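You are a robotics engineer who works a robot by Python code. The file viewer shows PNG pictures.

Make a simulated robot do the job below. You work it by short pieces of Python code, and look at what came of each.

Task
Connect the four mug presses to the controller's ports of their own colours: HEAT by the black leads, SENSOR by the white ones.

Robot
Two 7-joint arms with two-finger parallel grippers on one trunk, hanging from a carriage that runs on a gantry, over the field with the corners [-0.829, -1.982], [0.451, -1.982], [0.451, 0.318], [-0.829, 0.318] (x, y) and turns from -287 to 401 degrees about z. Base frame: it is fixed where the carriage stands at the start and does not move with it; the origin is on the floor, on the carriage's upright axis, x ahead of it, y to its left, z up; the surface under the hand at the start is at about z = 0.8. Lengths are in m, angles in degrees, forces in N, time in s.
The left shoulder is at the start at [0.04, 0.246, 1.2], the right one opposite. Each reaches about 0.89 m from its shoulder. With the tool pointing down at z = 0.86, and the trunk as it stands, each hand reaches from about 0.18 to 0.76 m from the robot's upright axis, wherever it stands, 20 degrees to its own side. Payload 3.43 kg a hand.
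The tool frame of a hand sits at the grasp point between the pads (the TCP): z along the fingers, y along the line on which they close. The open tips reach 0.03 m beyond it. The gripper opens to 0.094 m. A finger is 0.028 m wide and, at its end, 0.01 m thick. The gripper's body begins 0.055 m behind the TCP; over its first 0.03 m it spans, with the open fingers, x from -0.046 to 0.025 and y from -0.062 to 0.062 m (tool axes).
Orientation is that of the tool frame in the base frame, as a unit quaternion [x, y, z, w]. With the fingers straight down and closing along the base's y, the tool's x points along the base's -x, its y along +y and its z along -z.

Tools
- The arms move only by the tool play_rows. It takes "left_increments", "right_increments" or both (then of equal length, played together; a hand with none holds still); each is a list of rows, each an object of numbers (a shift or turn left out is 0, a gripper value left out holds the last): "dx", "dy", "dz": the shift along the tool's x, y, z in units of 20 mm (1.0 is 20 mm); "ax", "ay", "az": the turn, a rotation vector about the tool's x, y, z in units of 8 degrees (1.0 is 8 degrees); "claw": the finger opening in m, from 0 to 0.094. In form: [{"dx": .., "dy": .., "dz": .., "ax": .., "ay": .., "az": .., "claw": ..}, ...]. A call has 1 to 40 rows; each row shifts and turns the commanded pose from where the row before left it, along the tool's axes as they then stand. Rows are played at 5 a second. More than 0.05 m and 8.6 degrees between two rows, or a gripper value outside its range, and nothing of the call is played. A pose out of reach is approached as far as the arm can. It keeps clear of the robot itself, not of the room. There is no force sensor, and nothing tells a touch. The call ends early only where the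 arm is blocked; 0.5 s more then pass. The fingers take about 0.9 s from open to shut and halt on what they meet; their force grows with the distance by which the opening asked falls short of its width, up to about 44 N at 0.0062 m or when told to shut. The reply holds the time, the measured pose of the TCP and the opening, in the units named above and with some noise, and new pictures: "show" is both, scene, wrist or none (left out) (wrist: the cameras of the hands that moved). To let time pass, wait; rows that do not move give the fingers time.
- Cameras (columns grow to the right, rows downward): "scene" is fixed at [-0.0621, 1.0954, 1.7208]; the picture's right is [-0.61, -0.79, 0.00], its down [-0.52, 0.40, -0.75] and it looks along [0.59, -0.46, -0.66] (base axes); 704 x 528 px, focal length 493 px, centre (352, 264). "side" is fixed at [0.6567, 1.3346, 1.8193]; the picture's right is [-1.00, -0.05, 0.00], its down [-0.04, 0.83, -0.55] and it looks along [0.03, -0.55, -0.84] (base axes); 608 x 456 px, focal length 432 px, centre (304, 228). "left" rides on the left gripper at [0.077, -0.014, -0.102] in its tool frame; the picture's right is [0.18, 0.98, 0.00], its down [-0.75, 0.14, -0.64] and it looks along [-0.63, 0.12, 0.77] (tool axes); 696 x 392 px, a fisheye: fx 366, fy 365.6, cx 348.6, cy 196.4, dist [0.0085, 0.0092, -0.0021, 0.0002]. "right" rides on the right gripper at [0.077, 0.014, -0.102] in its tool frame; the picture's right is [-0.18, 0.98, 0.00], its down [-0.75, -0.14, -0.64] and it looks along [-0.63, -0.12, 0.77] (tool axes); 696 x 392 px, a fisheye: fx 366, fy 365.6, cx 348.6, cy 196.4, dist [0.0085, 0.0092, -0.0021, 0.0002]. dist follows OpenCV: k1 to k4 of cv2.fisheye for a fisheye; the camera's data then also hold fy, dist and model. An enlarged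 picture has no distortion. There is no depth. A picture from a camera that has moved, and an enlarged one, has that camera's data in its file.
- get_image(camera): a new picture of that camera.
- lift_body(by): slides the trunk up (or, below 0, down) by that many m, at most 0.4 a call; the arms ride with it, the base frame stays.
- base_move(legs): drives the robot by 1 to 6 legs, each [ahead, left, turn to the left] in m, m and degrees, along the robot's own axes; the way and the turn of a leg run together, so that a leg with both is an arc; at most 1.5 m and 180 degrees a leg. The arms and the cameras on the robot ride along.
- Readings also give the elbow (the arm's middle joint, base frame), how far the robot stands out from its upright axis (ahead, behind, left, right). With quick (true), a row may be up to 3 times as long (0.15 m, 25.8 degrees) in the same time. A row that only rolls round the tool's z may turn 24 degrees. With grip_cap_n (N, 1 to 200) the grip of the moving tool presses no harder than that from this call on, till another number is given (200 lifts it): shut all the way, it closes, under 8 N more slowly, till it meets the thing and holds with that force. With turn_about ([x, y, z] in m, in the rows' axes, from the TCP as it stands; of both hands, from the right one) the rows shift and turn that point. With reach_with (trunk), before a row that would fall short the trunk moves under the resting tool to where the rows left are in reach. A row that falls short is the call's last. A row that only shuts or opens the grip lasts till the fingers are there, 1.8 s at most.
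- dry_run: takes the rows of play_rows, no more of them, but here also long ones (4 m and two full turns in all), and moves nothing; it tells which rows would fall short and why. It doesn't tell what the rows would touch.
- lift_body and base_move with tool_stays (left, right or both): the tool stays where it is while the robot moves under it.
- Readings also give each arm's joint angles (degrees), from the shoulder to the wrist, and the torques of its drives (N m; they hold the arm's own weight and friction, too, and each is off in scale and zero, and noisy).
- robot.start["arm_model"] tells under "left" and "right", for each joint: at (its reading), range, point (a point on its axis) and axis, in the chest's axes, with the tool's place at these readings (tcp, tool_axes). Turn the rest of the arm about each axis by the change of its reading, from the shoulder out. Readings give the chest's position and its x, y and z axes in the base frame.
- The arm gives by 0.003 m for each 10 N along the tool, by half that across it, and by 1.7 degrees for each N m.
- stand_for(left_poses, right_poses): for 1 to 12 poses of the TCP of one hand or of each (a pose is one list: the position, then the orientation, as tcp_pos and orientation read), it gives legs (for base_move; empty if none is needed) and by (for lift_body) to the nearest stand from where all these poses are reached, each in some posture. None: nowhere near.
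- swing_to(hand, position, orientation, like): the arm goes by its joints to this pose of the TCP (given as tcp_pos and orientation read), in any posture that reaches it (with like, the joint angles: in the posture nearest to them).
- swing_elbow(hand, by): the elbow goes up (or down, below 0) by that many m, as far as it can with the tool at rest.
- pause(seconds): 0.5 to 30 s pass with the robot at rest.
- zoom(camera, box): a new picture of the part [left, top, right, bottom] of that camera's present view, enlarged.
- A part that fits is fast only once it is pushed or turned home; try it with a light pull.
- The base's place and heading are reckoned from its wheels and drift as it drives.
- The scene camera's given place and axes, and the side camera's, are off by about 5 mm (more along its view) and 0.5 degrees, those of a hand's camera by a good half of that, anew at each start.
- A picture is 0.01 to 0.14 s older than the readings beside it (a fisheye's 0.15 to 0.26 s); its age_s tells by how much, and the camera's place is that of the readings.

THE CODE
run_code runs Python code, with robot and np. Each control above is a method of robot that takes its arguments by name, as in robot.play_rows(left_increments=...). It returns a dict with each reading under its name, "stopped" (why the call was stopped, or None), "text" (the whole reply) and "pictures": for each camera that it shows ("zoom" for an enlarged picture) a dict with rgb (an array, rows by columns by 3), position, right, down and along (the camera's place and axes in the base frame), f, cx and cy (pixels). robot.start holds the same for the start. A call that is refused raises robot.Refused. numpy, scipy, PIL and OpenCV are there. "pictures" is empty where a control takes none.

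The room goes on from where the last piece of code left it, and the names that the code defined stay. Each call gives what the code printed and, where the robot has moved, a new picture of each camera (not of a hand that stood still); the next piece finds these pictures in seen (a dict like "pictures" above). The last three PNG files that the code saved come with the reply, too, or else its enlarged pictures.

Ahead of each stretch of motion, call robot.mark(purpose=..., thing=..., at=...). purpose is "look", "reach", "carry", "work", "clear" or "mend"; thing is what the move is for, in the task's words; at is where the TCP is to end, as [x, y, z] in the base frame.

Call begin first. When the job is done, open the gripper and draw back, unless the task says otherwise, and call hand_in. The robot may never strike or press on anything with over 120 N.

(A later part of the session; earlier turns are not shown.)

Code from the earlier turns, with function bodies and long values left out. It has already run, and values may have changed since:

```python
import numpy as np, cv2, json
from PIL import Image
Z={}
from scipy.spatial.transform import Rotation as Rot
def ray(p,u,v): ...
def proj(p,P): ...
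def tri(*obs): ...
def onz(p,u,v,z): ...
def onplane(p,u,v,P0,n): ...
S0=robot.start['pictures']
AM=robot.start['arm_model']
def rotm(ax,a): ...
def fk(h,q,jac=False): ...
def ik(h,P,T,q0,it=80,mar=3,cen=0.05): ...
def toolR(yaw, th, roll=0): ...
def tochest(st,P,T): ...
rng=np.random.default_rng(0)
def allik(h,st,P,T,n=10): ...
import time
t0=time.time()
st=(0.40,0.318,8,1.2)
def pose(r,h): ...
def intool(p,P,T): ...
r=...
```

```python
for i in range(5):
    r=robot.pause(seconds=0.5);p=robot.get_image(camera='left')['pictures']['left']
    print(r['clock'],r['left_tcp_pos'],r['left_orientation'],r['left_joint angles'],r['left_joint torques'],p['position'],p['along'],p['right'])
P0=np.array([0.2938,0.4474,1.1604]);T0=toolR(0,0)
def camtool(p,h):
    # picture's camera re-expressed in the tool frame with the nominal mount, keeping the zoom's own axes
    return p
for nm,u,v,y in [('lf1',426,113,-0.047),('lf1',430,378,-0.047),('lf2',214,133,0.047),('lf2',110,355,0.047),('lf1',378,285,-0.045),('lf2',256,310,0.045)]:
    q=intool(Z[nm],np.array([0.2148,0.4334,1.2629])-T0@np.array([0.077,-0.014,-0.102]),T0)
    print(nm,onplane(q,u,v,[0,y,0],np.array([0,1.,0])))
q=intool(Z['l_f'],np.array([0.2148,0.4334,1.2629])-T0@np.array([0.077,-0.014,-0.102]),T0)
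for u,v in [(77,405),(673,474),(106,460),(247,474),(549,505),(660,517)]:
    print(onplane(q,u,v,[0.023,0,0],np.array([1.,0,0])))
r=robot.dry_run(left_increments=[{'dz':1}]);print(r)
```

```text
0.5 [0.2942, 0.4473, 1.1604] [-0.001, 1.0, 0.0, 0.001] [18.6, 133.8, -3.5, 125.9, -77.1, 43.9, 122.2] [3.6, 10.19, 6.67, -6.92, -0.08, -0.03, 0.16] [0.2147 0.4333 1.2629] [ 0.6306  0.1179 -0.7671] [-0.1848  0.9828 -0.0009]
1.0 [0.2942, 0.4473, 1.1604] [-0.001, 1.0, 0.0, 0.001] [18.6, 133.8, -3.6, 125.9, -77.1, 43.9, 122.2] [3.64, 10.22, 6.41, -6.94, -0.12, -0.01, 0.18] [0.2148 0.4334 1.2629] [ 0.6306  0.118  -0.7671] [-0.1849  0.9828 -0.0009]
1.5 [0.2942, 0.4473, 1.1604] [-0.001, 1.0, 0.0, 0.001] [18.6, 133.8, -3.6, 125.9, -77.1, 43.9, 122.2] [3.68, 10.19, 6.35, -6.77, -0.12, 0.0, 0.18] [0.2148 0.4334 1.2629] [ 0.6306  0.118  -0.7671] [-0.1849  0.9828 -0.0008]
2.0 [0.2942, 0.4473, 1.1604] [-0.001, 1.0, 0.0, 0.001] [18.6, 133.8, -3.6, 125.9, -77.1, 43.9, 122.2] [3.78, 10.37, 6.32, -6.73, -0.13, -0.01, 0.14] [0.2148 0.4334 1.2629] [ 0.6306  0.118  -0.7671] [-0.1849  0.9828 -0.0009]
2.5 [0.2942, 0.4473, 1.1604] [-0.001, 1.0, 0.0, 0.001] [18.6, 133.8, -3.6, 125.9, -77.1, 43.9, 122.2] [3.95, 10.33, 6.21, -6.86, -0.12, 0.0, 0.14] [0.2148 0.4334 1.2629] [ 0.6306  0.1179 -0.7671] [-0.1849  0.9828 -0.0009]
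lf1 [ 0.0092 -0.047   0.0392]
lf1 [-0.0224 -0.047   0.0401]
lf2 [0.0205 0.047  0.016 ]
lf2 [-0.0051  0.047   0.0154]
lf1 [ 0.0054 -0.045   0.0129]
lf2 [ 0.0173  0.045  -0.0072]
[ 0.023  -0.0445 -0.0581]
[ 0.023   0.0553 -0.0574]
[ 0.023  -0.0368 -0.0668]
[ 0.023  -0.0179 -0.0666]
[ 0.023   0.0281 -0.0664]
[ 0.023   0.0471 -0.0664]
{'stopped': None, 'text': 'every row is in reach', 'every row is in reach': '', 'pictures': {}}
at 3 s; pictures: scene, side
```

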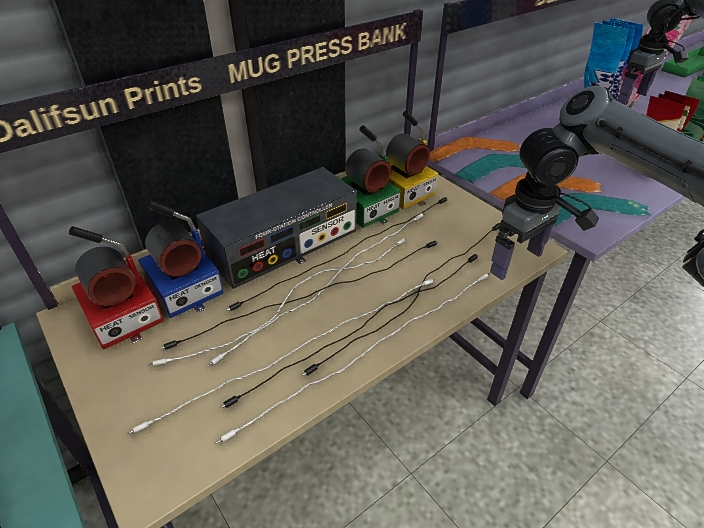

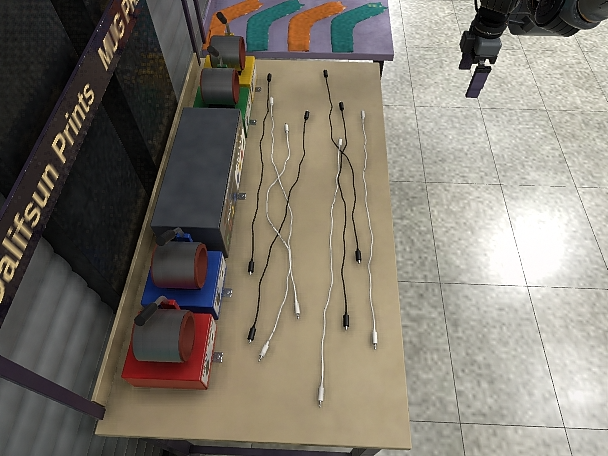

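```python
def brot(a,ang):
    K=np.array([[0,-a[2],a[1]],[a[2],0,-a[0]],[-a[1],a[0],0]])
    return np.eye(3)+np.sin(ang)[:,None,None]*K+(1-np.cos(ang))[:,None,None]*(K@K)
def bfk(h,Q):
    m=AM[h];N=len(Q);R=np.tile(np.eye(3),(N,1,1));t=np.zeros((N,3));pts=[];axs=[]
    for i in range(7):
        p=np.array(m['point'][i]);a=np.array(m['axis'][i]);a=a/np.linalg.norm(a)
        pts.append(R@p+t);axs.append(R@a)
        Ri=brot(a,np.radians(Q[:,i]-m['at'][i]));ti=p-Ri@p
        t=np.einsum('nij,nj->ni',R,ti)+t;R=R@Ri
    P=R@np.array(m['tcp'])+t;T=R@np.array(m['tool_axes']).T
    pts=np.stack(pts,1);axs=np.stack(axs,1)
    J=np.concatenate([np.cross(axs,P[:,None]-pts),0.2*axs],2).transpose(0,2,1)
    return P,T,J,pts
def bik(h,P,T,Q,it=40):
    rg=np.array(AM[h]['range']);Q=Q.copy()
    for k in range(it):
        p,t,J,pts=bfk(h,Q)
        e=np.concatenate([P-p,0.2*Rot.from_matrix(T@t.transpose(0,2,1)).as_rotvec()],1)
        lam=2e-3 if k<it//2 else 1e-4
        dq=np.degrees(np.einsum('nji,nj->ni',J,np.linalg.solve(J@J.transpose(0,2,1)+lam*np.eye(6),e[...,None])[...,0]))
        n=np.abs(dq).max(1,keepdims=True);dq*=np.minimum(1,25/np.maximum(n,1e-9))
        Q+=dq;Q[:,6]=(Q[:,6]+180)%360-180
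        Q[:,:6]=np.clip(Q[:,:6],rg[:6,0]-15,rg[:6,1]+15)
    p,t,J,pts=bfk(h,Q)
    e=np.linalg.norm(np.concatenate([P-p,0.2*Rot.from_matrix(T@t.transpose(0,2,1)).as_rotvec()],1),axis=1)
    mar=np.minimum(Q-rg[:,0],rg[:,1]-Q).min(1)
    return Q,e,mar,pts
def postures(h,st,P,T,n=150):
    rg=np.array(AM[h]['range']);p,t=tochest(st,P,T)
    Q,e,mar,pts=bik(h,p,t,rng.uniform(rg[:,0],rg[:,1],(n,7)))
    ok=(e<5e-4)
    return Q[ok],mar[ok],pts[ok]
def swivel(h,pts):
    s=pts[:,1];el=pts[:,3];w=pts[:,5];a=w-s;a/=np.linalg.norm(a,axis=1,keepdims=True)
    dn=np.array([0,0,-1.])-a*(-a[:,2:3]);dn/=np.linalg.norm(dn,axis=1,keepdims=True)
    out=np.cross(a,dn)*(1 if h=='left' else -1)
    v=el-s;return np.degrees(np.arctan2((v*out).sum(1),(v*dn).sum(1)))
def rep(h,st,P,yaw,th=22):
    Q,mar,pts=postures(h,st,P,toolR(yaw,th),200);sw=swivel(h,pts) if len(Q) else np.array([])
    s=''
    for lo in range(-30,150,15):
        k=np.where((sw>=lo)&(sw<lo+15))[0]
        if len(k):
            j=k[np.argmax(mar[k])];s+=' %3d:%3d(%4d)'%(lo,mar[j],Q[j,6]) if mar[j]>0 else '              '
        else:s+='              '
    print(h[0],np.round(P[:2],2),'%4d'%yaw,s)
tests=[('left',[0.82,0.78,0.83],90),('left',[0.80,0.96,0.83],90),('left',[0.63,1.09,0.83],90),('left',[0.50,0.96,0.83],90),('left',[0.536,0.74,0.83],90),('left',[0.86,1.07,0.856],0),('left',[0.86,0.9,0.856],0),('left',[0.86,0.73,0.856],0),('left',[0.86,0.38,0.856],0),('left',[0.7,0.22,0.83],-90),('left',[0.58,0.17,0.83],-90),('right',[0.84,0.02,0.83],-90),('right',[0.76,0.28,0.83],-90),('right',[0.64,0.0,0.83],-90),('right',[0.585,0.345,0.83],-90),('right',[0.51,0.21,0.83],-90),('right',[0.86,0.04,0.856],0),('right',[0.86,0.28,0.856],0),('right',[0.86,0.43,0.856],0),('right',[0.86,0.52,0.856],0),('right',[0.86,0.59,0.856],0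),('right',[0.86,0.685,0.856],0)]
t0=time.time()
for st in [(0.35,0.318,15,1.3),(0.44,0.318,20,1.38)]:
    print(st)
    for h,P,yaw in tests: rep(h,st,np.array(P),yaw)
print(time.time()-t0)
```

```text
137)  90: 21( 147) 105: 14( 157) 120:  5( 166)              
l [0.63 1.09]   90  -30: 34( -13) -15: 42(   5)   0: 41(  11)  15: 39(  67)  30: 42(  81)  45: 36(  99)  60: 28( 116)  75: 25( 124)  90: 25( 146) 105: 24( 147) 120: 12( 159) 135:  2( 169)
l [0.5  0.96]   90  -30:  6( -54) -15:  8( -35)   0: 31(   5)  15: 31(  87)  30: 16( 106)  45:  6( 137)  60:  9( 147)  75: 15( 156)  90: 12( 159) 105:  4( 167)               135:  0(-171)
l [0.54 0.74]   90                                0: 17( 125)  15: 19( 116)  30: 18(  80)  45: 19(  73)  60: 16(  60)                                           120: 12(-120) 135:  7(-118)
l [0.86 1.07]    0                                                                                                                                                                         
l [0.86 0.9 ]    0  -30: 24( -50) -15: 33( -10)   0: 37(   0)  15: 33(  11)  30: 26(  26)  45: 22(  37)  60: 23(  54)  75: 25(  62)  90: 33(  77) 105: 41(  89) 120: 39(  92) 135: 16( 105)
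l [0.86 0.73]    0  -30: 14( -44) -15: 21(   1)   0: 28(  32)  15: 22(  42)  30: 17(  59)  45: 19(  76)  60: 22(  84)  75: 28(  93)  90: 35( 104) 105: 40( 109) 120: 28( 116)              
l [0.86 0.38]    0  -30:  1( -36) -15: 10(  -9)   0: 19(  39)  15: 21(  73)  30: 23(  96)  45: 18( 110)  60: 17( 124)  75: 20( 135)  90: 24( 143) 105: 22( 148) 120: 15( 156)              
l [0.7  0.22]  -90  -30:  0( -57) -15:  3(   7)   0:  4(  12)  15:  4(  31)  30:  8(  38)  45: 14(  46)  60: 19(  54)  75: 19(  56)  90: 16(  68) 105: 13(  75) 120:  9(  84) 135:  1(  95)
l [0.58 0.17]  -90  -30: 11( -48) -15: 10(  17)   0:  6(  26)  15:  7(  48)  30: 12(  57)  45: 16(  64)  60: 16(  69)  75: 11(  81)  90:  9(  84) 105:  4(  91)                            
r [0.84 0.02]  -90                                0:  5( 136)  15:  9( 106)  30:  9(  96)  45:  2(  67)                                           105:  4(-119) 120: 15(-113) 135: 14(-113)
r [0.76 0.28]  -90                                                                                                                                105:  1( -83) 120:  9( -79) 135: 14( -77)
r [0.64 0.  ]  -90                -15:  3( 145)   0: 11( 141)  15: 14( 131)  30: 13( 111)  45: 14(  98)  60: 13(  97)  75:  9(  88)                             120:  8( -91) 135: 11( -90)
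r [0.58 0.34]  -90                                                                                                                                105:  8( -50) 120:  5( -46) 135:  3( -44)
r [0.51 0.21]  -90                                                                                                                                105:  7( -32)               135:  0( -26)
r [0.86 0.04]    0                -15: 18(  39)                              30:  4(  96)  45:  6(  99)  60: 16( 109)  75: 26( 119)  90: 32( 126) 105: 31( 127) 120: 18( 136)              
r [0.86 0.28]    0                                             15: 26(  44)                              60:  1( 152)  75:  9( 160)  90:  9( 162) 105:  2( 169)                            
r [0.86 0.43]    0                -15:  2( -27)   0: 16(  -2)  15: 26(  95)  30: 12( 124)  45:  3( 138)  60:  4( 158)  75:  6( 163)  90:  1( 170)                             135:  7(-164)
r [0.86 0.52]    0                -15:  3(   2)   0: 12(  33)  15: 17(  90)  30: 17(  94)  45: 17( 131)  60: 14( 140)  75: 12( 158)  90: 12( 158)                             135:  4(-166)
r [0.86 0.59]    0                                0:  2(  50)  15:  6(  82)  30:  6(  92)  45:  6( 108)  60:  4( 120)  75:  3( 129)  90:  1( 137)                                          
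r [0.86 0.68]    0                                                                                                                                                                         
(0.44, 0.318, 20, 1.38)
l [0.82 0.78]   90  -30: 14(   6) -15: 20(  21)   0: 29(  35)  15: 33(  50)  30: 33( 129)  45: 29( 142)  60:  9( 162)                90:  5(-166) 105: 13(-158) 120: 22(-149) 135: 17(-146)
l [0.8  0.96]   90  -30: 26(  10) -15: 29(  19)   0: 35(  38)  15: 43(  74)  30: 47( 100)  45: 48( 105)  60: 42( 120)  75: 34( 134)  90: 22( 149) 105: 11( 160) 120:  1( 170) 135:  3(-168)
l [0.63 1.09]   90  -30: 34(  -6) -15: 38(  13)   0: 43(  32)  15: 48(  49)  30: 55(  79)  45: 49(  89)  60: 42( 103)  75: 40( 111)  90: 38( 124) 105: 34( 137) 120: 19( 152) 135:  8( 163)
l [0.5  0.96]   90  -30: 10( -29) -15: 17(   0)   0: 21(  18)  15: 32(  54)  30: 41(  76)  45: 41(  81)  60: 35( 115)  75: 35( 117)  90: 34( 136) 105: 24( 147) 120: 15( 156) 135:  3( 168)
l [0.54 0.74]   90                -15: 13(   2)                15: 26(  34)  30: 28(  40)  45: 27(  65)  60: 26( 143)  75:  8( 163)  90: 11(-160) 105: 20(-151) 120: 26(-144) 135:  9(-134)
l [0.86 1.07]    0                                                                                                                                                                         
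l [0.86 0.9 ]    0  -30: 18( -61) -15: 30( -17)   0: 38(   2)  15: 38(   3)  30: 30(  24)  45: 29(  39)  60: 31(  50)  75: 36(  62)  90: 42(  74) 105: 47(  84) 120: 37(  89) 135: 15( 103)
l [0.86 0.73]    0  -30:  8( -46) -15: 21(  -3)   0: 30(  19)  15: 36(  30)  30: 33(  41)  45: 32(  64)  60: 35(  75)  75: 40(  87)  90: 47(  99) 105: 46( 100) 120: 23( 112) 135:  5( 123)
l [0.86 0.38]    0  -30:  7( -24) -15: 17(   0)   0: 23(  24)  15: 28(  61)  30: 29(  91)  45: 29(  96)  60: 29( 110)  75: 28( 124)  90: 23( 141) 105: 20( 149) 120:  9( 162)              
l [0.7  0.22]  -90  -30: 12( -35) -15: 15( -15)   0: 18(   5)  15: 20(  20)  30: 21(  27)  45: 21(  34)  60: 20(  43)  75: 18(  53)  90: 11(  68) 105:  4(  80)                            
l [0.58 0.17]  -90  -30: 22( -31) -15: 23(  -9)   0: 24(   5)  15: 23(  21)  30: 22(  35)  45: 19(  47)  60: 13(  63)  75:  9(  71)  90:  1(  83)                                          
r [0.84 0.02]  -90                                             15: 21( 146)  30: 22( 112)  45:  9(  62)                              90:  2(-121) 105: 11(-115) 120: 21(-108) 135: 19(-107)
r [0.76 0.28]  -90                -15:  0(-171)   0:  7( 157)  15:  7( 148)  30:  4( 125)                                                         105:  7( -71) 120: 12( -66) 135:  6( -62)
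r [0.64 0.  ]  -90                                0:  6(  29)  15: 12(  33)  30:  7(  48)  45:  8(  65)  60: 17(  84)  75: 15(-147)  90: 10(-139) 105:  8(-114) 120: 12(-106) 135: 20( -95)
r [0.58 0.34]  -90                -15:  2(-167)   0:  3( 164)  15:  1( 156)                                                          90:  6( -44) 105:  1( -38)                            
r [0.51 0.21]  -90  -30:  9(-156) -15:  2(-169)   0:  7( 164)  15:  3( 156)                                            75:  4( -26)  90:  2( -23)                                          
r [0.86 0.04]    0                -15:  2(  -6)   0: 19(  26)  15: 24(  34)  30: 28(  50)  45: 28(  60)  60: 28(  73)  75: 27(  85)  90: 27(  95) 105: 27( 106) 120: 27( 117)              
r [0.86 0.28]    0  -30: 14( -28) -15: 22( -13)   0: 32(   8)  15: 35(  20)  30: 35( 106)  45: 36( 115)  60: 24( 139)  75: 15( 156)  90:  2( 169)               120:  5(-166) 135:  3(-162)
r [0.86 0.43]    0  -30:  6( -19) -15: 11(  -8)   0: 23(  16)  15: 32(  42)  30: 33( 122)  45: 23( 136)  60: 12( 157)                             105:  6(-165) 120: 14(-157) 135:  6(-151)
r [0.86 0.52]    0  -30:  2(   0) -15: 10(  14)   0: 17(  38)  15: 24(  84)  30: 24(  97)  45: 23( 131)  60: 20( 149)  75:  2( 169)               105:  2(-169) 120:  6(-158) 135:  4(-155)
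r [0.86 0.59]    0                -15:  1(  30)   0:  8(  56)  15: 12(  89)  30: 13( 100)  45: 11( 129)  60: 10( 138)  75:  8( 150)               105:  1( 170)                            
r [0.86 0.68]    0                                                                                                                                                                         
8.514512538909912
at 3 s; pictures: none, as the robot has not moved
```

```python
def best(h,st,P,yaw,th=22,n=70,swr=(15,95)):
    Q,mar,pts=postures(h,st,np.array(P),toolR(yaw,th),n)
    if not len(Q):return -99,None
    sw=swivel(h,pts);k=(sw>swr[0])&(sw<swr[1])&(Q[:,6]>-60)&(Q[:,3]>12)
    if not k.any():return -99,None
    j=np.where(k)[0][np.argmax(mar[k])];return mar[j],Q[j]
T_=[('lB1L','left',[0.82,0.78,0.83],90),('lW3L','left',[0.63,1.09,0.83],90),('lW4L','left',[0.50,0.96,0.83],90),('lB4L','left',[0.536,0.74,0.83],90),
('l1.07','left',[0.86,1.07,0.856],0),('l1.0','left',[0.86,1.0,0.856],0),('l.38','left',[0.86,0.38,0.856],0),('l.21','left',[0.86,0.21,0.856],0),
('lB2R','left',[0.7,0.22,0.83],-90),('lB3R','left',[0.58,0.17,0.83],-90),('lW3R','left',[0.585,0.345,0.83],-90),('lW4R','left',[0.51,0.21,0.83],-90),('lWbR','left',[0.76,0.28,0.83],-90),
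('rB1R','right',[0.84,0.02,0.83],-90),('rWaR','right',[0.825,0.15,0.83],-90),('rWbR','right',[0.76,0.28,0.83],-90),('rB4R','right',[0.64,0.0,0.83],-90),('rW4R','right',[0.51,0.21,0.83],-90),('r.04','right',[0.86,0.04,0.856],0),('r.28','right',[0.86,0.28,0.856],0),('r.43','right',[0.86,0.43,0.856],0)]
print(' '*22+' '.join('%5s'%t[0] for t in T_))
t0=time.time()
for x in [0.25,0.35,0.44]:
  for hd in [-10,5,20]:
    for z in [1.25,1.35,1.47]:
        st=(x,0.315,hd,z);print('%-22s'%str((x,hd,z))+' '.join('%5d'%best(h,st,P,yaw,n=40)[0] for _,h,P,yaw in T_))
print(time.time()-t0)
```

```text
lB1L  lW3L  lW4L  lB4L l1.07  l1.0  l.38  l.21  lB2R  lB3R  lW3R  lW4R  lWbR  rB1R  rWaR  rWbR  rB4R  rW4R  r.04  r.28  r.43
(0.25, -10, 1.25)        15    35    23    12   -99    25    14    19     4    21    20    18    23    18    14     6     1   -10    28    18    -6
(0.25, -10, 1.35)        35    49    32    28   -99   -99    40    21    27    36    24    30    35    23    12     4    16     4    38    15   -99
(0.25, -10, 1.47)        28   -99    40    36   -99   -99    39   -99    31    31    53    39    32   -99   -99   -99    35    24    20   -99   -99
(0.25, 5, 1.25)          21    37    21     9   -99   -99    21     3    24    18    22    22    21     9     4    -1     1   -12    14    24    15
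(0.25, 5, 1.35)          37    40    40    24   -99   -99    27   -99    21    22    40    28    23    26    21    15    16     1    37    35    12
(0.25, 5, 1.47)         -99   -99    54    41   -99   -99   -99   -99     4    15    42    28   -99   -99   -99     7    36    22    49    26   -99
(0.25, 20, 1.25)         28    40    21     7   -99   -99     8   -99     5     8    25    15     3     2     0    -5     4   -11    13     8    25
(0.25, 20, 1.35)        -99   -99    37    23   -99   -99     2   -99    -1     7    27    19    -4    21    15     8    16     4    35    41    33
(0.25, 20, 1.47)        -99   -99    54    42   -99   -99   -99   -99   -99     0    27    16   -99    41    36    27    36    23    52    48    22
(0.35, -10, 1.25)        10    33    23     3    27    13    18    20    28    27     9    16    20     6     1    -3     1   -12    14    16     5
(0.35, -10, 1.35)        27    49    29    20   -99    26    37    27    38    32    25    34    31    21    16    11    13     3    37    28     5
(0.35, -10, 1.47)        46    25    32    24   -99   -99    50    22    38    34    47    40    44    28    17     8    36    20    49    21   -99
(0.35, 5, 1.25)          11    32    24     8    13    18     3    10    24    20    16    12    22     2    -3    -8     3   -12    15    -8    15
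(0.35, 5, 1.35)          27    46    33    22   -99    19    33    12    27    25    27    29    15    17    12     7    19     2    35    36    21
(0.35, 5, 1.47)          44    17    39    36   -99   -99    32    -4    22    23    48    33    25    37    32    21    37    21    55    40    13
(0.35, 20, 1.25)         16    34    22    11   -99    19    14    -2    15    11    21    14    19     1    -4   -10     5   -10    19    18    17
(0.35, 20, 1.35)         33    46    39    26   -99   -99    21    -4    14    16    32    22    16    16    10     4    21     4    36    36    33
(0.35, 20, 1.47)        -99   -99    58    43   -99   -99    12   -99     6    14    38    26     2    36     8    24    31   -99    56    54    33
(0.44, -10, 1.25)       -15    13     6     0    14    -2    17    13    21    19     2    18    24     1    -4   -14     5   -13    16    19    12
(0.44, -10, 1.35)        26    20    15   -15    26    26    34    28    38    36    18    32    29    16    10     2    19     3    34    32    13
(0.44, -10, 1.47)        45    44    27    10   -99    15    55    28    41    34    41    39    49    30    29    18    36   -99    57    32     6
(0.44, 5, 1.25)           9    30     9     0    17    21    18    17    17    15     7     6    14     0    -7   -12     1   -12    11    11    15
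(0.44, 5, 1.35)          25    37    30    18   -99    30    36    19    30    29    24    34    38    15     8     3    18     0    31    33    25
(0.44, 5, 1.47)          45    40    29    23   -99   -99    41    14    29    28    46    30    35    35    27    22    38   -99    51    46    21
(0.44, 20, 1.25)         11    21    24     6    22    20    20     5    17     9    13     2    -8     0    -6   -14    -2    -7   -15    15    11
(0.44, 20, 1.35)         27    49    32    23   -99    25    29     7    21    21    29    32    26    17     8     2    16     0    23    31    26
(0.44, 20, 1.47)         41    25    47    35   -99   -99    27    -1    18    15    47    31    20    36    29    21    22     8    36    51    36
42.17712330818176
at 3 s; pictures: none, as the robot has not moved
```

```python
def zm(cam,u,v,half=58):
    W,H={'scene':(704,528),'side':(608,456)}.get(cam,(696,392))
    hv=half if cam in('left','right') else half*0.75
    b=[int(round(u-half)),int(round(v-hv)),int(round(u+half)),int(round(v+hv))]
    b=[max(b[0],0),max(b[1],0),min(b[2],W),min(b[3],H)]
    return robot.zoom(camera=cam,box=b)['pictures']['zoom']
def save(p,name):
    Image.fromarray(np.asarray(p['rgb'] if isinstance(p,dict) else p).astype(np.uint8)).save(name)
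Z['rf1']=zm('right',222,172,60);Z['rf2']=zm('right',485,135,60)
Z['r_f']=robot.zoom(camera='right',box=[110,60,600,340])['pictures']['zoom']
```

```text
at 3 s; pictures: 041_zoom.png, 042_zoom.png, 043_zoom.png
```

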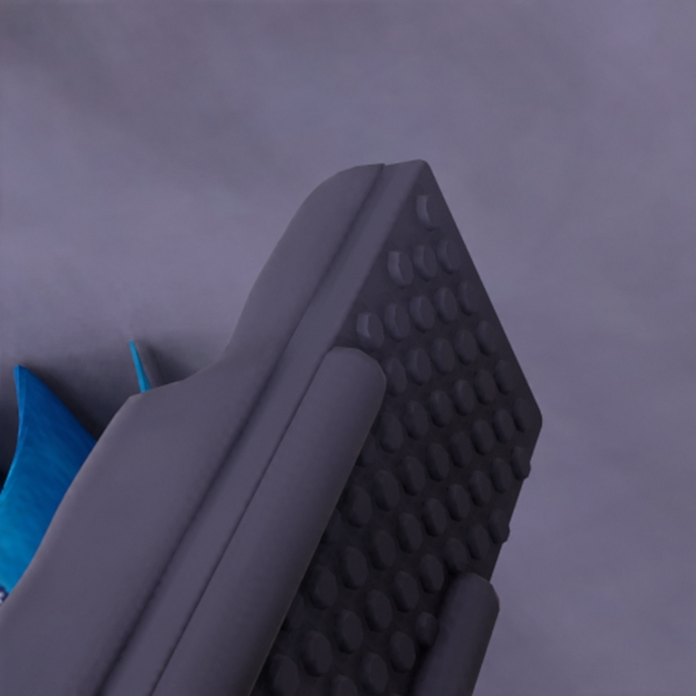

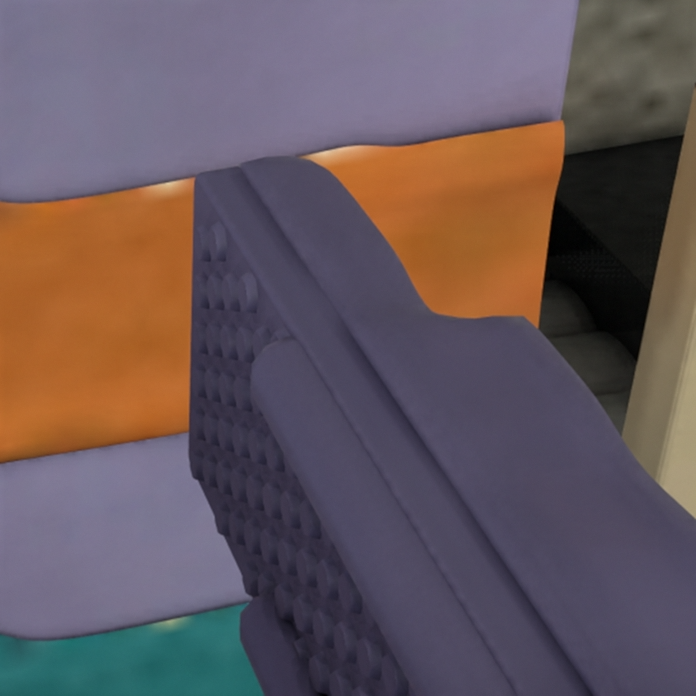

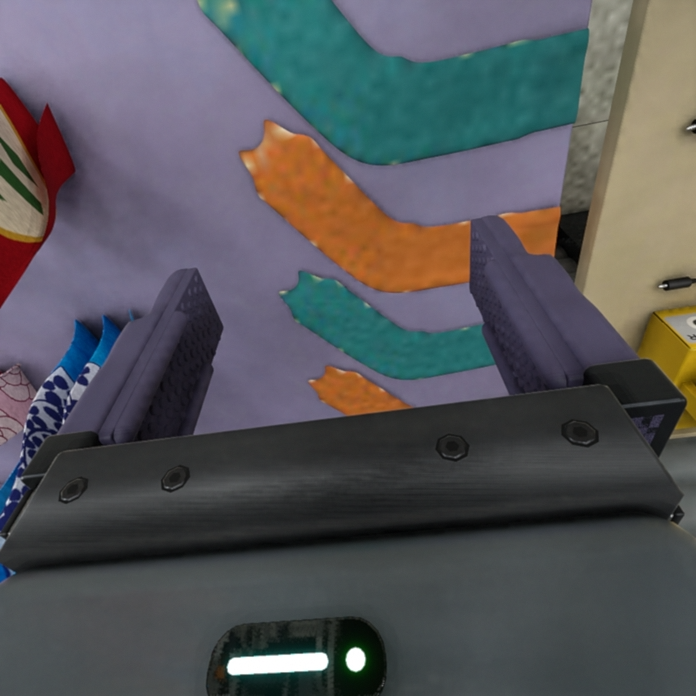

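```python
Z['ls1']=zm('left',215,280,85);Z['ls2']=zm('left',540,305,60);Z['rs1']=zm('right',180,300,60);Z['rs2']=zm('right',495,270,80)
save(np.hstack([Z['ls1']['rgb'],Z['ls2']['rgb']]),'a.png');save(np.hstack([Z['rs1']['rgb'],Z['rs2']['rgb']]),'b.png')
G0={h:robot.get_image(camera=h)['pictures'][h] for h in['left','right']}
```

```text
at 3 s; pictures: a.png, b.png
```

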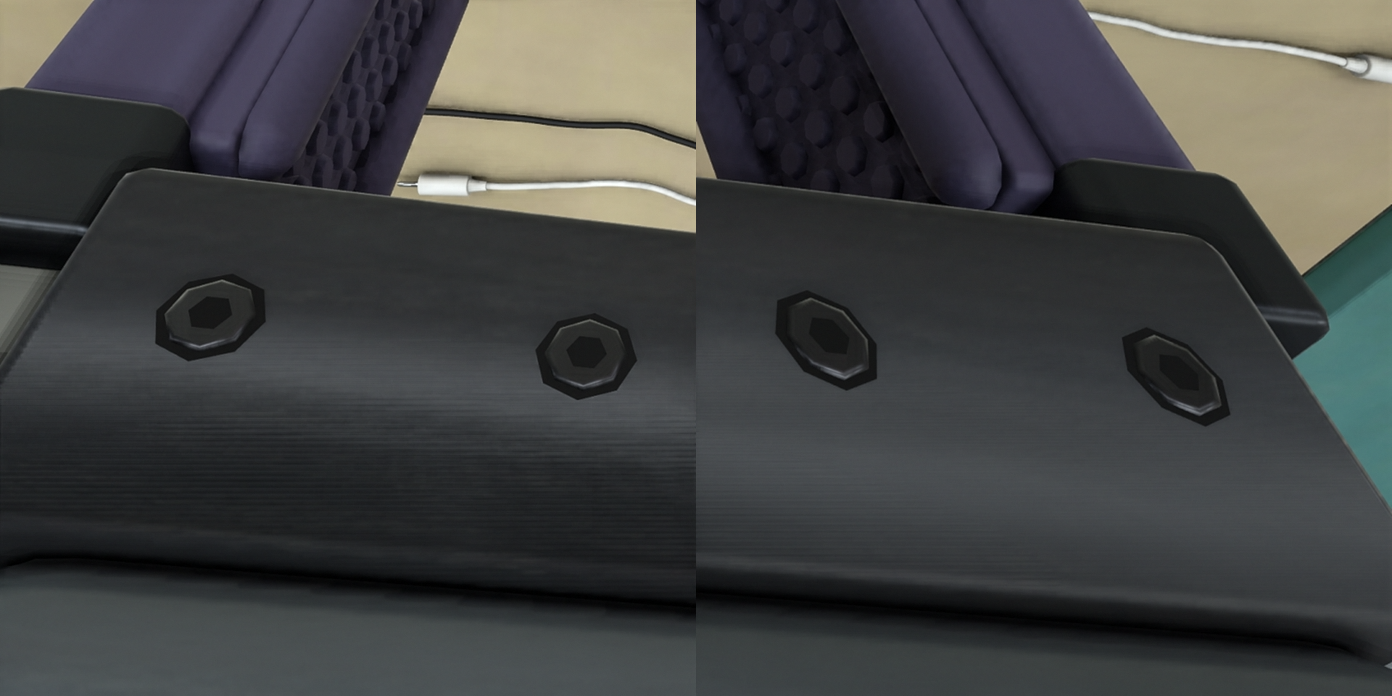

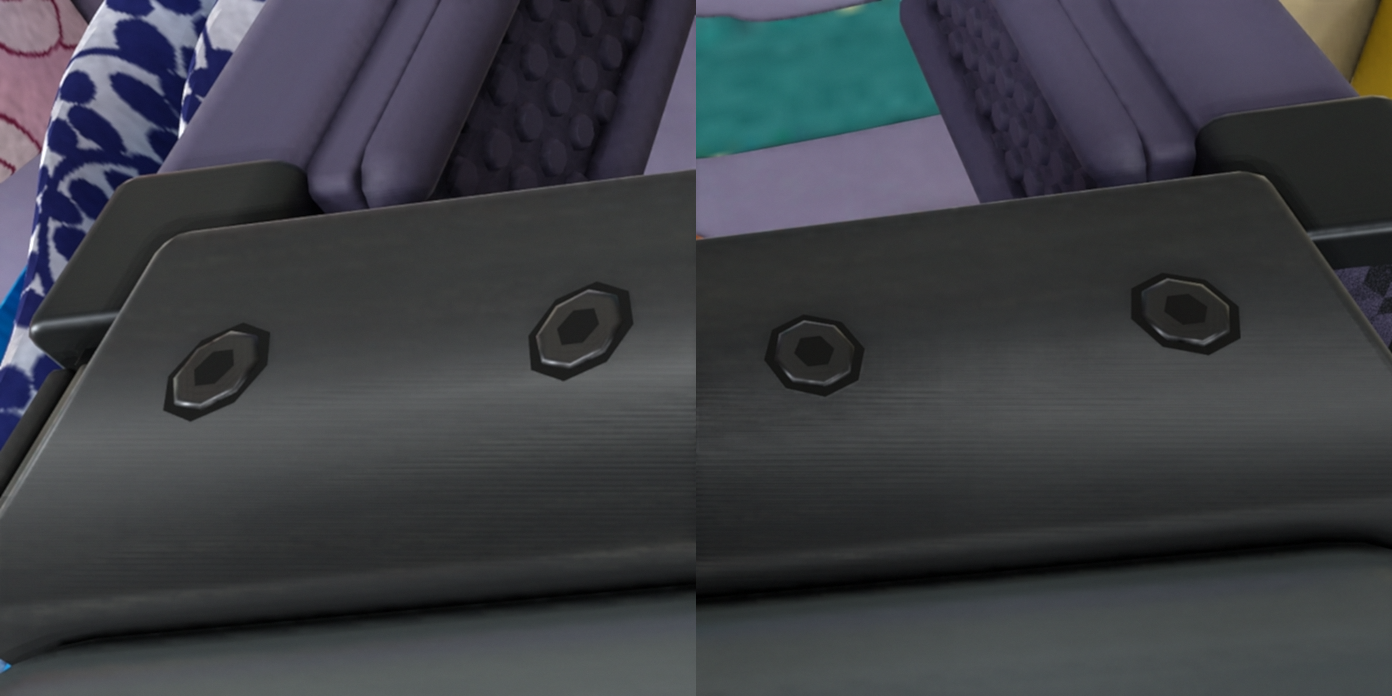

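```python
from scipy.optimize import least_squares
def nomM(h):
    s=1 if h=='left' else -1
    al=np.array([-0.6296,0.1178*s,0.768]);al/=np.linalg.norm(al)
    ri=np.array([0.1178*s,0.6296,0]);ri/=np.linalg.norm(ri)
    return np.array([0.0772,-0.0144*s,-0.102]),np.array([ri,np.cross(al,ri),al]).T
def camR(p):
    R=np.array([p['right'],p['down'],p['along']]).T;U,_,V=np.linalg.svd(R);return U@V
def toolfrom(g,h):
    t,M=nomM(h);T=camR(g)@M.T;return g['position']-T@t,T
def asTool(p,g,h):
    # zoom p taken with whole picture g -> nominal camera in the tool frame
    P,T=toolfrom(g,h);q=intool(p,P,T);q['position']=nomM(h)[0];q['hand']=h;return q
CAL={'left':np.zeros(6),'right':np.zeros(6)}
def corr(q,c=None):
    c=CAL[q['hand']] if c is None else c
    o=dict(q);o['position']=q['position']+c[:3];R=Rot.from_rotvec(c[3:]).as_matrix()
    for k in['right','down','along']:o[k]=R@q[k]
    return o
for k in ['lf1','lf2','ls1','ls2']:Z[k+'t']=asTool(Z[k],G0['left'],'left')
for k in ['rf1','rf2','rs1','rs2']:Z[k+'t']=asTool(Z[k],G0['right'],'right')
GOBS=[('ls1',210,313,'s2',-1,0),('ls1',586.5,351.5,'s1',-1,0),('ls2',828.5-696,335.5,'s1',1,0),('ls2',1178.5-696,372,'s2',1,0),
('rs1',214,368,'s2',-1,0),('rs1',578.5,326.5,'s1',-1,0),('rs2',814-696,351,'s1',1,0),('rs2',1186-696,310,'s2',1,0),
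('lf1',426,114,'ca',-1,.094),('lf1',430,377,'cb',-1,.094),('lf2',215,133,'ca',1,.094),('lf2',110,354,'cb',1,.094),
('rf1',426,160,'ca',-1,.094),('rf1',543,421,'cb',-1,.094),('rf2',195,175,'ca',1,.094),('rf2',189,472,'cb',1,.094)]
GOBS=[(Z[a+'t'],u,v,n,s,w) for a,u,v,n,s,w in GOBS]
def gpt(g,n,s,w):
    xs,y1,y2,zs,xa,xb,yi,zt=g
    return {'s1':[xs,s*y1,zs],'s2':[xs,s*y2,zs],'ca':[xa,s*(w/2+yi),zt],'cb':[xb,s*(w/2+yi),zt]}[n]
def gres(cl,cr,g):
    c={'left':cl,'right':cr};r=[]
    for q,u,v,n,s,w in GOBS:
        r+=list((proj(corr(q,c[q['hand']]),gpt(g,n,s,w))-[u,v])/(1.0 if n[0]=='s' else 2.0))
    for x in(cl,cr): r+=list(x[:3]/0.003)+list(x[3:]/np.radians(0.3))
    r+=[(g[0]-0.024)/0.002,(g[4]+g[5])/0.0005,(g[6]-0.0007)/0.0005,(g[7]-0.0295)/0.0005]
    return r
g0=np.array([0.023,0.023,0.042,-0.066,0.013,-0.013,0.0007,0.03])
s=least_squares(lambda x:gres(x[:6],x[6:12],x[12:]),np.r_[np.zeros(12),g0],x_scale=1e-3)
sd=np.sqrt(np.diag(np.linalg.inv(s.jac.T@s.jac)))
print(s.x[:6],s.x[6:12],s.x[12:],sep='\n');print(sd);print(np.round(s.fun,1))
CAL['left']=s.x[:6].copy();CAL['right']=s.x[6:12].copy();GG=s.x[12:].copy()
```

```text
[-0.0015 -0.0035  0.0038  0.0004 -0.0038  0.0035]
[ 0.0004 -0.0002 -0.0002 -0.0022  0.0052 -0.0003]
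[ 0.0242  0.0219  0.0399 -0.0646  0.014  -0.014   0.001   0.0294]
[0.0008 0.0003 0.0012 0.0011 0.0035 0.0015 0.0008 0.0002 0.0012 0.001  0.0035 0.0013 0.0006 0.0003 0.0005 0.0009 0.0003 0.0003 0.0004 0.0005]
[-0.  -0.7  0.2  0.3  0.   0.1 -0.   0.3  0.  -0.8 -0.   0.   0.2  0.7 -0.   0.2  0.   0.3 -0.2  0.9 -0.2 -0.3 -0.3 -0.9 -0.8 -0.3  0.6  1.9 -0.1  0.5 -0.2
 -2.3 -0.5 -1.2  1.3  0.1 -0.7  0.7  0.1 -0.1 -0.1 -0.4  1.  -0.1  0.1  0.   0.5 -0.2]
at 3 s; pictures: none, as the robot has not moved
```

```python
ZT=0.793
def hd(p,a,b,z=0.80):
    A=onz(p,*a,z);B=onz(p,*b,z);d=B-A;return np.degrees(np.arctan2(d[1],d[0])),np.linalg.norm(d)
print('B1L',hd(Z['sd_b'],(107.5,335),(103.5,386)),hd(Z['sc_x'],(118,239),(13,290)))
print('B1R',hd(Z['sd_a'],(166,93),(167,61)),hd(Z['sc_b'],(421,90),(462,70)),hd(Z['r0'],(258,467),(205,475)))
T_=[('lB1L','left',[0.82,0.78,0.83],90),('lW1L','left',[0.76,1.0,0.83],75),('lB2L','left',[0.80,0.965,0.83],85),('l.835','left',[0.86,.835,0.856],0),('l.9','left',[0.86,.904,0.856],0),('l1.0','left',[0.86,1.0,0.856],0),('l1.07','left',[0.86,1.07,0.856],0),
('lB2R','left',[0.7,0.22,0.83],-90),
('rB1R','right',[0.84,0.02,0.83],-90),('rWaR','right',[0.825,0.15,0.83],-90),('rWbR','right',[0.76,0.28,0.83],-90),('rB2R','right',[0.7,0.22,0.83],-90),('r.43','right',[0.86,0.43,0.856],0),('r.52','right',[0.86,0.52,0.856],0),('r.59','right',[0.86,0.592,0.856],0),('r.685','right',[0.86,0.685,0.856],0)]
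print(' '*22+' '.join('%5s'%t[0] for t in T_))
for x in [0.38,0.445]:
  for hdg in [20,28,36]:
    for z in [1.3,1.38,1.45]:
        st=(x,0.315,hdg,z);print('%-22s'%str((x,hdg,z))+' '.join('%5d'%best(h,st,P,yaw,n=70,swr=(5,95))[0] for _,h,P,yaw in T_))
for h,P,yaw in [('left',[0.82,0.78,0.83],90),('left',[0.86,.904,0.856],0),('right',[0.84,0.02,0.83],-90),('right',[0.76,0.28,0.83],-90),('right',[0.74,0.3,0.98],-45),('right',[0.72,0.5,0.95],-10),('right',[0.86,0.592,0.856],0)]:
    rep(h,(0.44,0.315,28,1.42),np.array(P),yaw)
```

```text
B1L (np.float64(92.47188854892168), np.float64(0.04548522670192909)) (np.float64(89.63269815303441), np.float64(0.04680274213679788))
B1R (np.float64(-86.0212392486677), np.float64(0.0537673375797307)) (np.float64(-89.94582627327482), np.float64(0.04913316767948506)) (np.float64(-89.56688851251022), np.float64(0.0453363626420731))
                       lB1L  lW1L  lB2L l.835   l.9  l1.0 l1.07  lB2R  rB1R  rWaR  rWbR  rB2R  r.43  r.52  r.59 r.685
(0.38, 20, 1.3)          22    43    41    30    35    22   -99    17     9     2    -4    -2    22    22    12   -99
(0.38, 20, 1.38)         37    44    37    39    37   -99   -99    16    21    14     6     9    34    23     9   -99
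(0.38, 20, 1.45)         36   -99   -99    33   -99   -99   -99    13    34    26    19    19    35    19   -99   -99
(0.38, 28, 1.3)          26    46    40    32    35   -99   -99    10    10     2    -5    -1    20    21    19     4
(0.38, 28, 1.38)         32    27   -99    35    21   -99   -99     9    22    14     8    10    34    31    19   -99
(0.38, 28, 1.45)         14   -99   -99   -99   -99   -99   -99     5    34    25    19    20    44    29    13   -99
(0.38, 36, 1.3)          24    33    18    30    22   -99   -99     3    13     4    -3     0    19    19    23    15
(0.38, 36, 1.38)         19   -99   -99    20   -99   -99   -99     2    24    16     8    12    34    31    28    10
(0.38, 36, 1.45)        -99   -99   -99   -99   -99   -99   -99     0    35    27    18    22    46    38    25   -99
(0.445, 20, 1.3)         18    39    35    30    28    32    19    20    10     0    -5    -2    18    19    13    -5
(0.445, 20, 1.38)        33    52    50    39    37    29   -99    22    21    13     6     9    31    24    12   -99
(0.445, 20, 1.45)        44    40    36    47    37   -99   -99    20    33    24    17    19    37    22     5   -99
(0.445, 28, 1.3)         20    43    39    30    27    30   -99    14    13     2    -5    -1    17    17    20     5
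(0.445, 28, 1.38)        37    47    43    38    37   -99   -99    16    24    14     7    10    29    30    20     0
(0.445, 28, 1.45)        38    24   -99    41    22   -99   -99    15    34    25    17    20    41    29    16   -99
(0.445, 36, 1.3)         24    45    41    27    31   -99   -99     9    16     5    -3     1    16    15    17    13
(0.445, 36, 1.38)        32    36    27    37    27   -99   -99    11    27    17     8    12    28    28    27    11
(0.445, 36, 1.45)        26   -99   -99    26   -99   -99   -99    10    31    27    18    22    40    37    25   -99
l [0.82 0.78]   90  -30: 13(  25) -15: 18(  36)   0: 24(  54)  15: 33(  90)  30: 38( 120)  45: 39( 132)  60: 29( 142)  75: 14( 157)                             120: 10(-161) 135: 12(-159)
l [0.86 0.9 ]    0  -30: 23( -47) -15: 27( -33)   0: 33( -15)  15: 33( -13)  30: 29(   0)  45: 27(   6)  60: 23(  18)  75: 22(  23)  90: 22(  46) 105: 25(  59) 120: 33(  85) 135: 24(  94)
r [0.84 0.02]  -90  -30:  5(   9) -15:  7(  14)   0:  4(  22)  15: 17(  56)  30: 30(  72)  45:  6(-163)  60:  5(-159)  75:  7(-139)  90: 12(-130) 105: 18(-122) 120: 25(-115) 135: 28(-111)
r [0.76 0.28]  -90                -15:  6(-157)   0: 13( 158)  15: 13( 154)  30:  8( 114)                                            90:  4( -74) 105: 14( -69) 120: 10( -64)              
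r [0.74 0.3 ]  -45                                                                                                                                              120: 11( -73) 135:  8( -72)
r [0.72 0.5 ]  -10                                0:  7( 131)  15:  9( 108)  30:  9(  94)  45:  2(  66)                                                         120:  5(-118)              
r [0.86 0.59]    0  -30:  0(  22) -15:  6(  38)   0: 12(  58)  15: 17(  81)  30: 18( 110)  45: 18( 118)  60: 17( 137)  75: 15( 151)  90: 10( 161)               120:  2(-169) 135:  1(-163)
at 3 s; pictures: none, as the robot has not moved
```

```python
T_=[('B1R','left',[0.844,0.02,0.83],-90),('B1Rup','left',[0.835,0.05,0.97],-90),('WaR','left',[0.825,0.15,0.83],-90),('WbR','left',[0.76,0.28,0.83],-90),('B2R','left',[0.7,0.22,0.83],-90),('mid','left',[0.72,0.4,0.98],-40),
('B1L','left',[0.82,0.78,0.83],90),('W1L','left',[0.76,1.0,0.83],75),('B2L','left',[0.80,0.965,0.83],85),('W2L','left',[0.69,0.895,0.83],95),('.425','left',[0.86,.425,0.856],0),('.592','left',[0.86,.592,0.856],0),('.835','left',[0.86,.835,0.856],0),('.9','left',[0.86,.904,0.856],0),('1.0','left',[0.86,1.0,0.856],0),('1.07','left',[0.86,1.07,0.856],0)]
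print(' '*27+' '.join('%5s'%t[0] for t in T_))
for x,y,hdg in [(0.42,0.15,-5),(0.42,0.22,-10),(0.40,0.25,-20),(0.38,0.315,-25),(0.43,0.315,-20)]:
    for z in [1.25,1.32,1.40]:
        st=(x,y,hdg,z);print('%-27s'%str(st)+' '.join('%5d'%best(h,st,P,yaw,n=70,swr=(15,95))[0] for _,h,P,yaw in T_))
```

```text
B1R B1Rup   WaR   WbR   B2R   mid   B1L   W1L   B2L   W2L  .425  .592  .835    .9   1.0  1.07
(0.42, 0.15, -5, 1.25)        28     9    24    19    14   -11    21    47    42    27    17    20     4    16   -99   -99
(0.42, 0.15, -5, 1.32)        31    21    20    29    24    -3    32    39    43    40    30    23    23    30   -99   -99
(0.42, 0.15, -5, 1.4)         27    21    44    42    38     7    48   -99   -99    50    41    48    38   -99   -99   -99
(0.42, 0.22, -10, 1.25)       22    11    28    19    16   -99    17    24    31    23    16     1    22    20    25   -99
(0.42, 0.22, -10, 1.32)       26    13    37    29    26    -7    28    47    44    35    27    24    13    12    22   -99
(0.42, 0.22, -10, 1.4)        21    29    41    42    40     4    44    47    49    43    38    42    31    29   -99   -99
(0.4, 0.25, -20, 1.25)        21    12     9    17    15   -99    14    34    29     5    14    18    10    17    14   -99
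(0.4, 0.25, -20, 1.32)        32    14    34    27    26   -10    27    46    43    32    24    28    22    21    28   -99
(0.4, 0.25, -20, 1.4)         27    30    42    40    39     2    43    51    50    31    36    39    30    31   -99   -99
(0.38, 0.315, -25, 1.25)      27     7    25    21    21   -99    13    20    25    21    16    16    17    14    12    21
(0.38, 0.315, -25, 1.32)      27     1    28    31    30    -7    24    41    36    23    25     8    20    15    22    27
(0.38, 0.315, -25, 1.4)       18    23    42    44    43     4    36    41    40    26    38    37    28    30    36   -99
(0.43, 0.315, -20, 1.25)      24     5    29    18    20   -99    13    13    24    20    13    11    16    12    14    13
(0.43, 0.315, -20, 1.32)      21    17    38    28    30   -10    24    38    38    20    22    20    19    19    22    27
(0.43, 0.315, -20, 1.4)       15    25    36    42    43     2    38    39    44    26    35    27    29    29    31    10
at 3 s; pictures: none, as the robot has not moved
```

```python
LAST=dict(robot.start)
def upd(r):
    for k,v in r.items():
        if k not in('pictures','text'):LAST[k]=v
    return r
def brief(r,hs=('left',)):
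    print('stopped:',r['stopped'],'| t',r.get('clock'),'| base',r.get('robot x, y, heading'),'chest z',r['chest position'][2])
    for h in hs: print(h,r[h+'_tcp_pos'],r[h+'_orientation'],'w',r[h+'_grip_width'],'q',r[h+'_joint angles'],'elbow',r[h+'_elbow'])
robot.mark(purpose='reach',thing='black lead nearest the presses',at=[0.82,0.63,1.34])
r=upd(robot.lift_body(by=0.18));brief(r)
a=np.radians(-20);v=rotm([0,0,1],-a/2)@np.array([0.39,0.31,0])/(np.sin(a/2)/(a/2));print(v)
r=upd(robot.base_move(legs=[[float(v[0]),float(v[1]),-20]]));brief(r,('left','right'));print(r['text'])
```

```text
stopped: None | t 5.3 | base [0.0004, 0.0006, 0.3] chest z 1.3786
left [0.2929, 0.4472, 1.3399] [-0.001, 1.0, 0.0, 0.001] w 0.0941 q [18.6, 134.0, -3.5, 125.7, -77.1, 44.1, 122.0] elbow [-0.0025, 0.4927, 1.6089]
[0.3319 0.3749 0.    ]
stopped: None | t 8.3 | base [0.3855, 0.311, -20.1] chest z 1.3777
left [0.8152, 0.6298, 1.3404] [0.175, 0.984, 0.0, 0.001] w 0.0941 q [18.6, 134.0, -3.5, 125.7, -77.1, 44.2, 122.0] elbow [0.5505, 0.773, 1.6094]
right [0.763, -0.2264, 1.3603] [0.176, 0.984, 0.0, 0.0] w 0.0942 q [134.1, -11.2, 121.5, 74.9, 84.0, 46.6, -143.7] elbow [0.5908, 0.0208, 1.6049]
clock: 8.3
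left_tcp_pos: [0.8152, 0.6298, 1.3404]
left_orientation: [0.175, 0.984, 0.0, 0.001]
left_grip_width: 0.0941
left_joint angles: [18.6, 134.0, -3.5, 125.7, -77.1, 44.2, 122.0]
left_joint torques: [4.27, 9.76, 6.46, -6.7, -0.1, -0.14, 0.22]
left_elbow: [0.5505, 0.773, 1.6094]
right_tcp_pos: [0.763, -0.2264, 1.3603]
right_orientation: [0.176, 0.984, 0.0, 0.0]
right_grip_width: 0.0942
right_joint angles: [134.1, -11.2, 121.5, 74.9, 84.0, 46.6, -143.7]
right_joint torques: [19.96, -1.17, -6.68, -5.52, 0.17, 0.28, 0.08]
right_elbow: [0.5908, 0.0208, 1.6049]
trunk travel left (down, up): [-0.531, 0.25]
robot x, y, heading: [0.3855, 0.311, -20.1]
stands out: [0.595, 0.094, 0.573, 0.471]
chest position: [0.3853, 0.3115, 1.3777]
chest axes: [[0.9387, -0.3447, -0.0003], [0.3447, 0.9387, -0.0004], [0.0004, 0.0003, 1.0]]
at 8 s; pictures: scene, right, left, side
```

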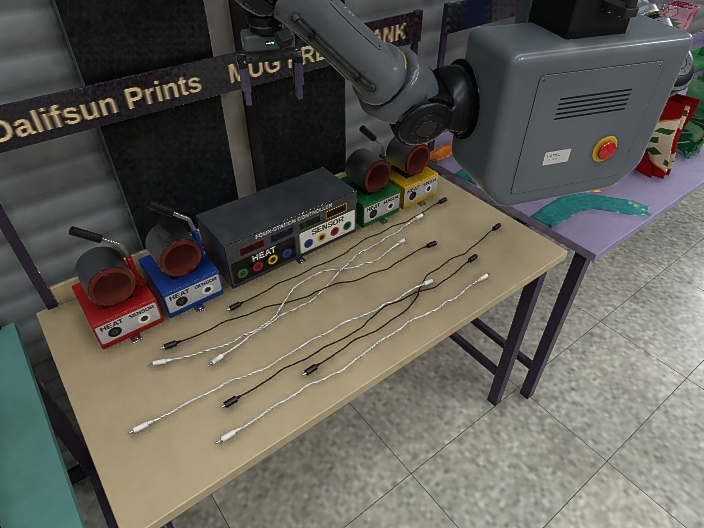

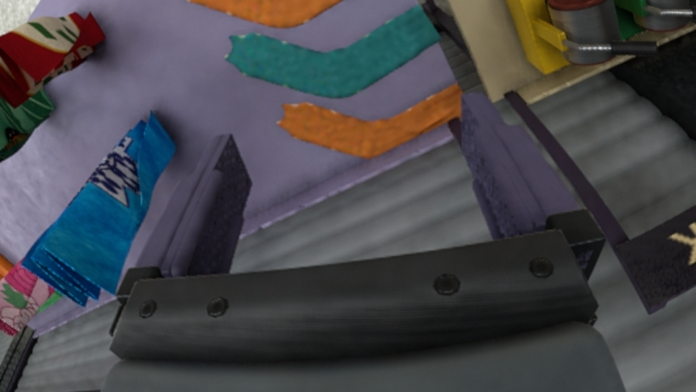

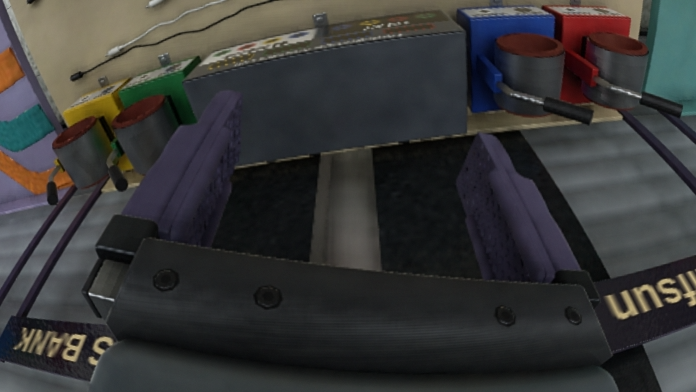

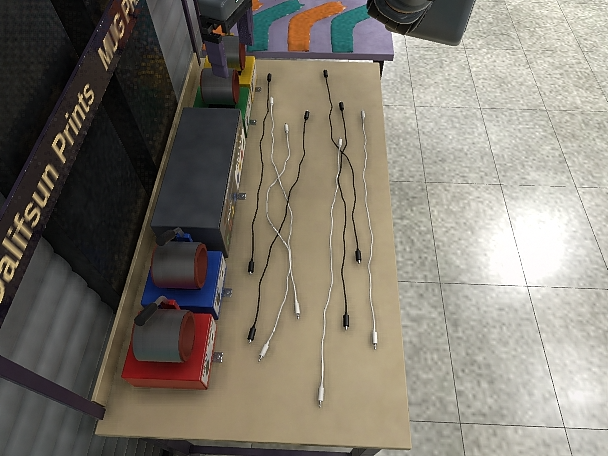

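```python
SH=[]
def shot(h):
    g=robot.get_image(camera=h)['pictures'][h]
    P,T=toolfrom(g,h);Pr,Tr=pose(LAST,h)
    s=dict(h=h,g=g,P=P,T=T,Pr=Pr,Tr=Tr,w=LAST[h+'_grip_width'],id=len(SH));SH.append(s)
    print('shot',s['id'],'tool from cam',P,'reading-cam mm',np.round((Pr-P)*1e3,2),'rot deg',np.round(np.degrees(Rot.from_matrix(Tr@T.T).as_rotvec()),2))
    return s
def wcam(s,p=None,c=None):
    # calibrated camera of picture p (default: the whole one) in the base frame
    p=s['g'] if p is None else p
    q=corr(asTool(p,s['g'],s['h']),c);o=dict(q);o['position']=s['P']+s['T']@q['position']
    for k in['right','down','along']:o[k]=s['T']@q[k]
    return o
def zat(s,X,half=58):
    u,v=proj(wcam(s),X);return zm(s['h'],u,v,half)
s=shot('left')
s['a']=robot.zoom(camera='left',box=[60,25,190,110])['pictures']['zoom']
s['b']=robot.zoom(camera='left',box=[270,0,390,60])['pictures']['zoom']
s['c']=robot.zoom(camera='left',box=[450,0,640,70])['pictures']['zoom']
```

```text
shot 0 tool from cam [0.8141 0.6288 1.3401] reading-cam mm [1.09 0.99 0.27] rot deg [ 0.06  0.04 -0.03]
at 8 s; pictures: 054_zoom.png, 055_zoom.png, 056_zoom.png
```

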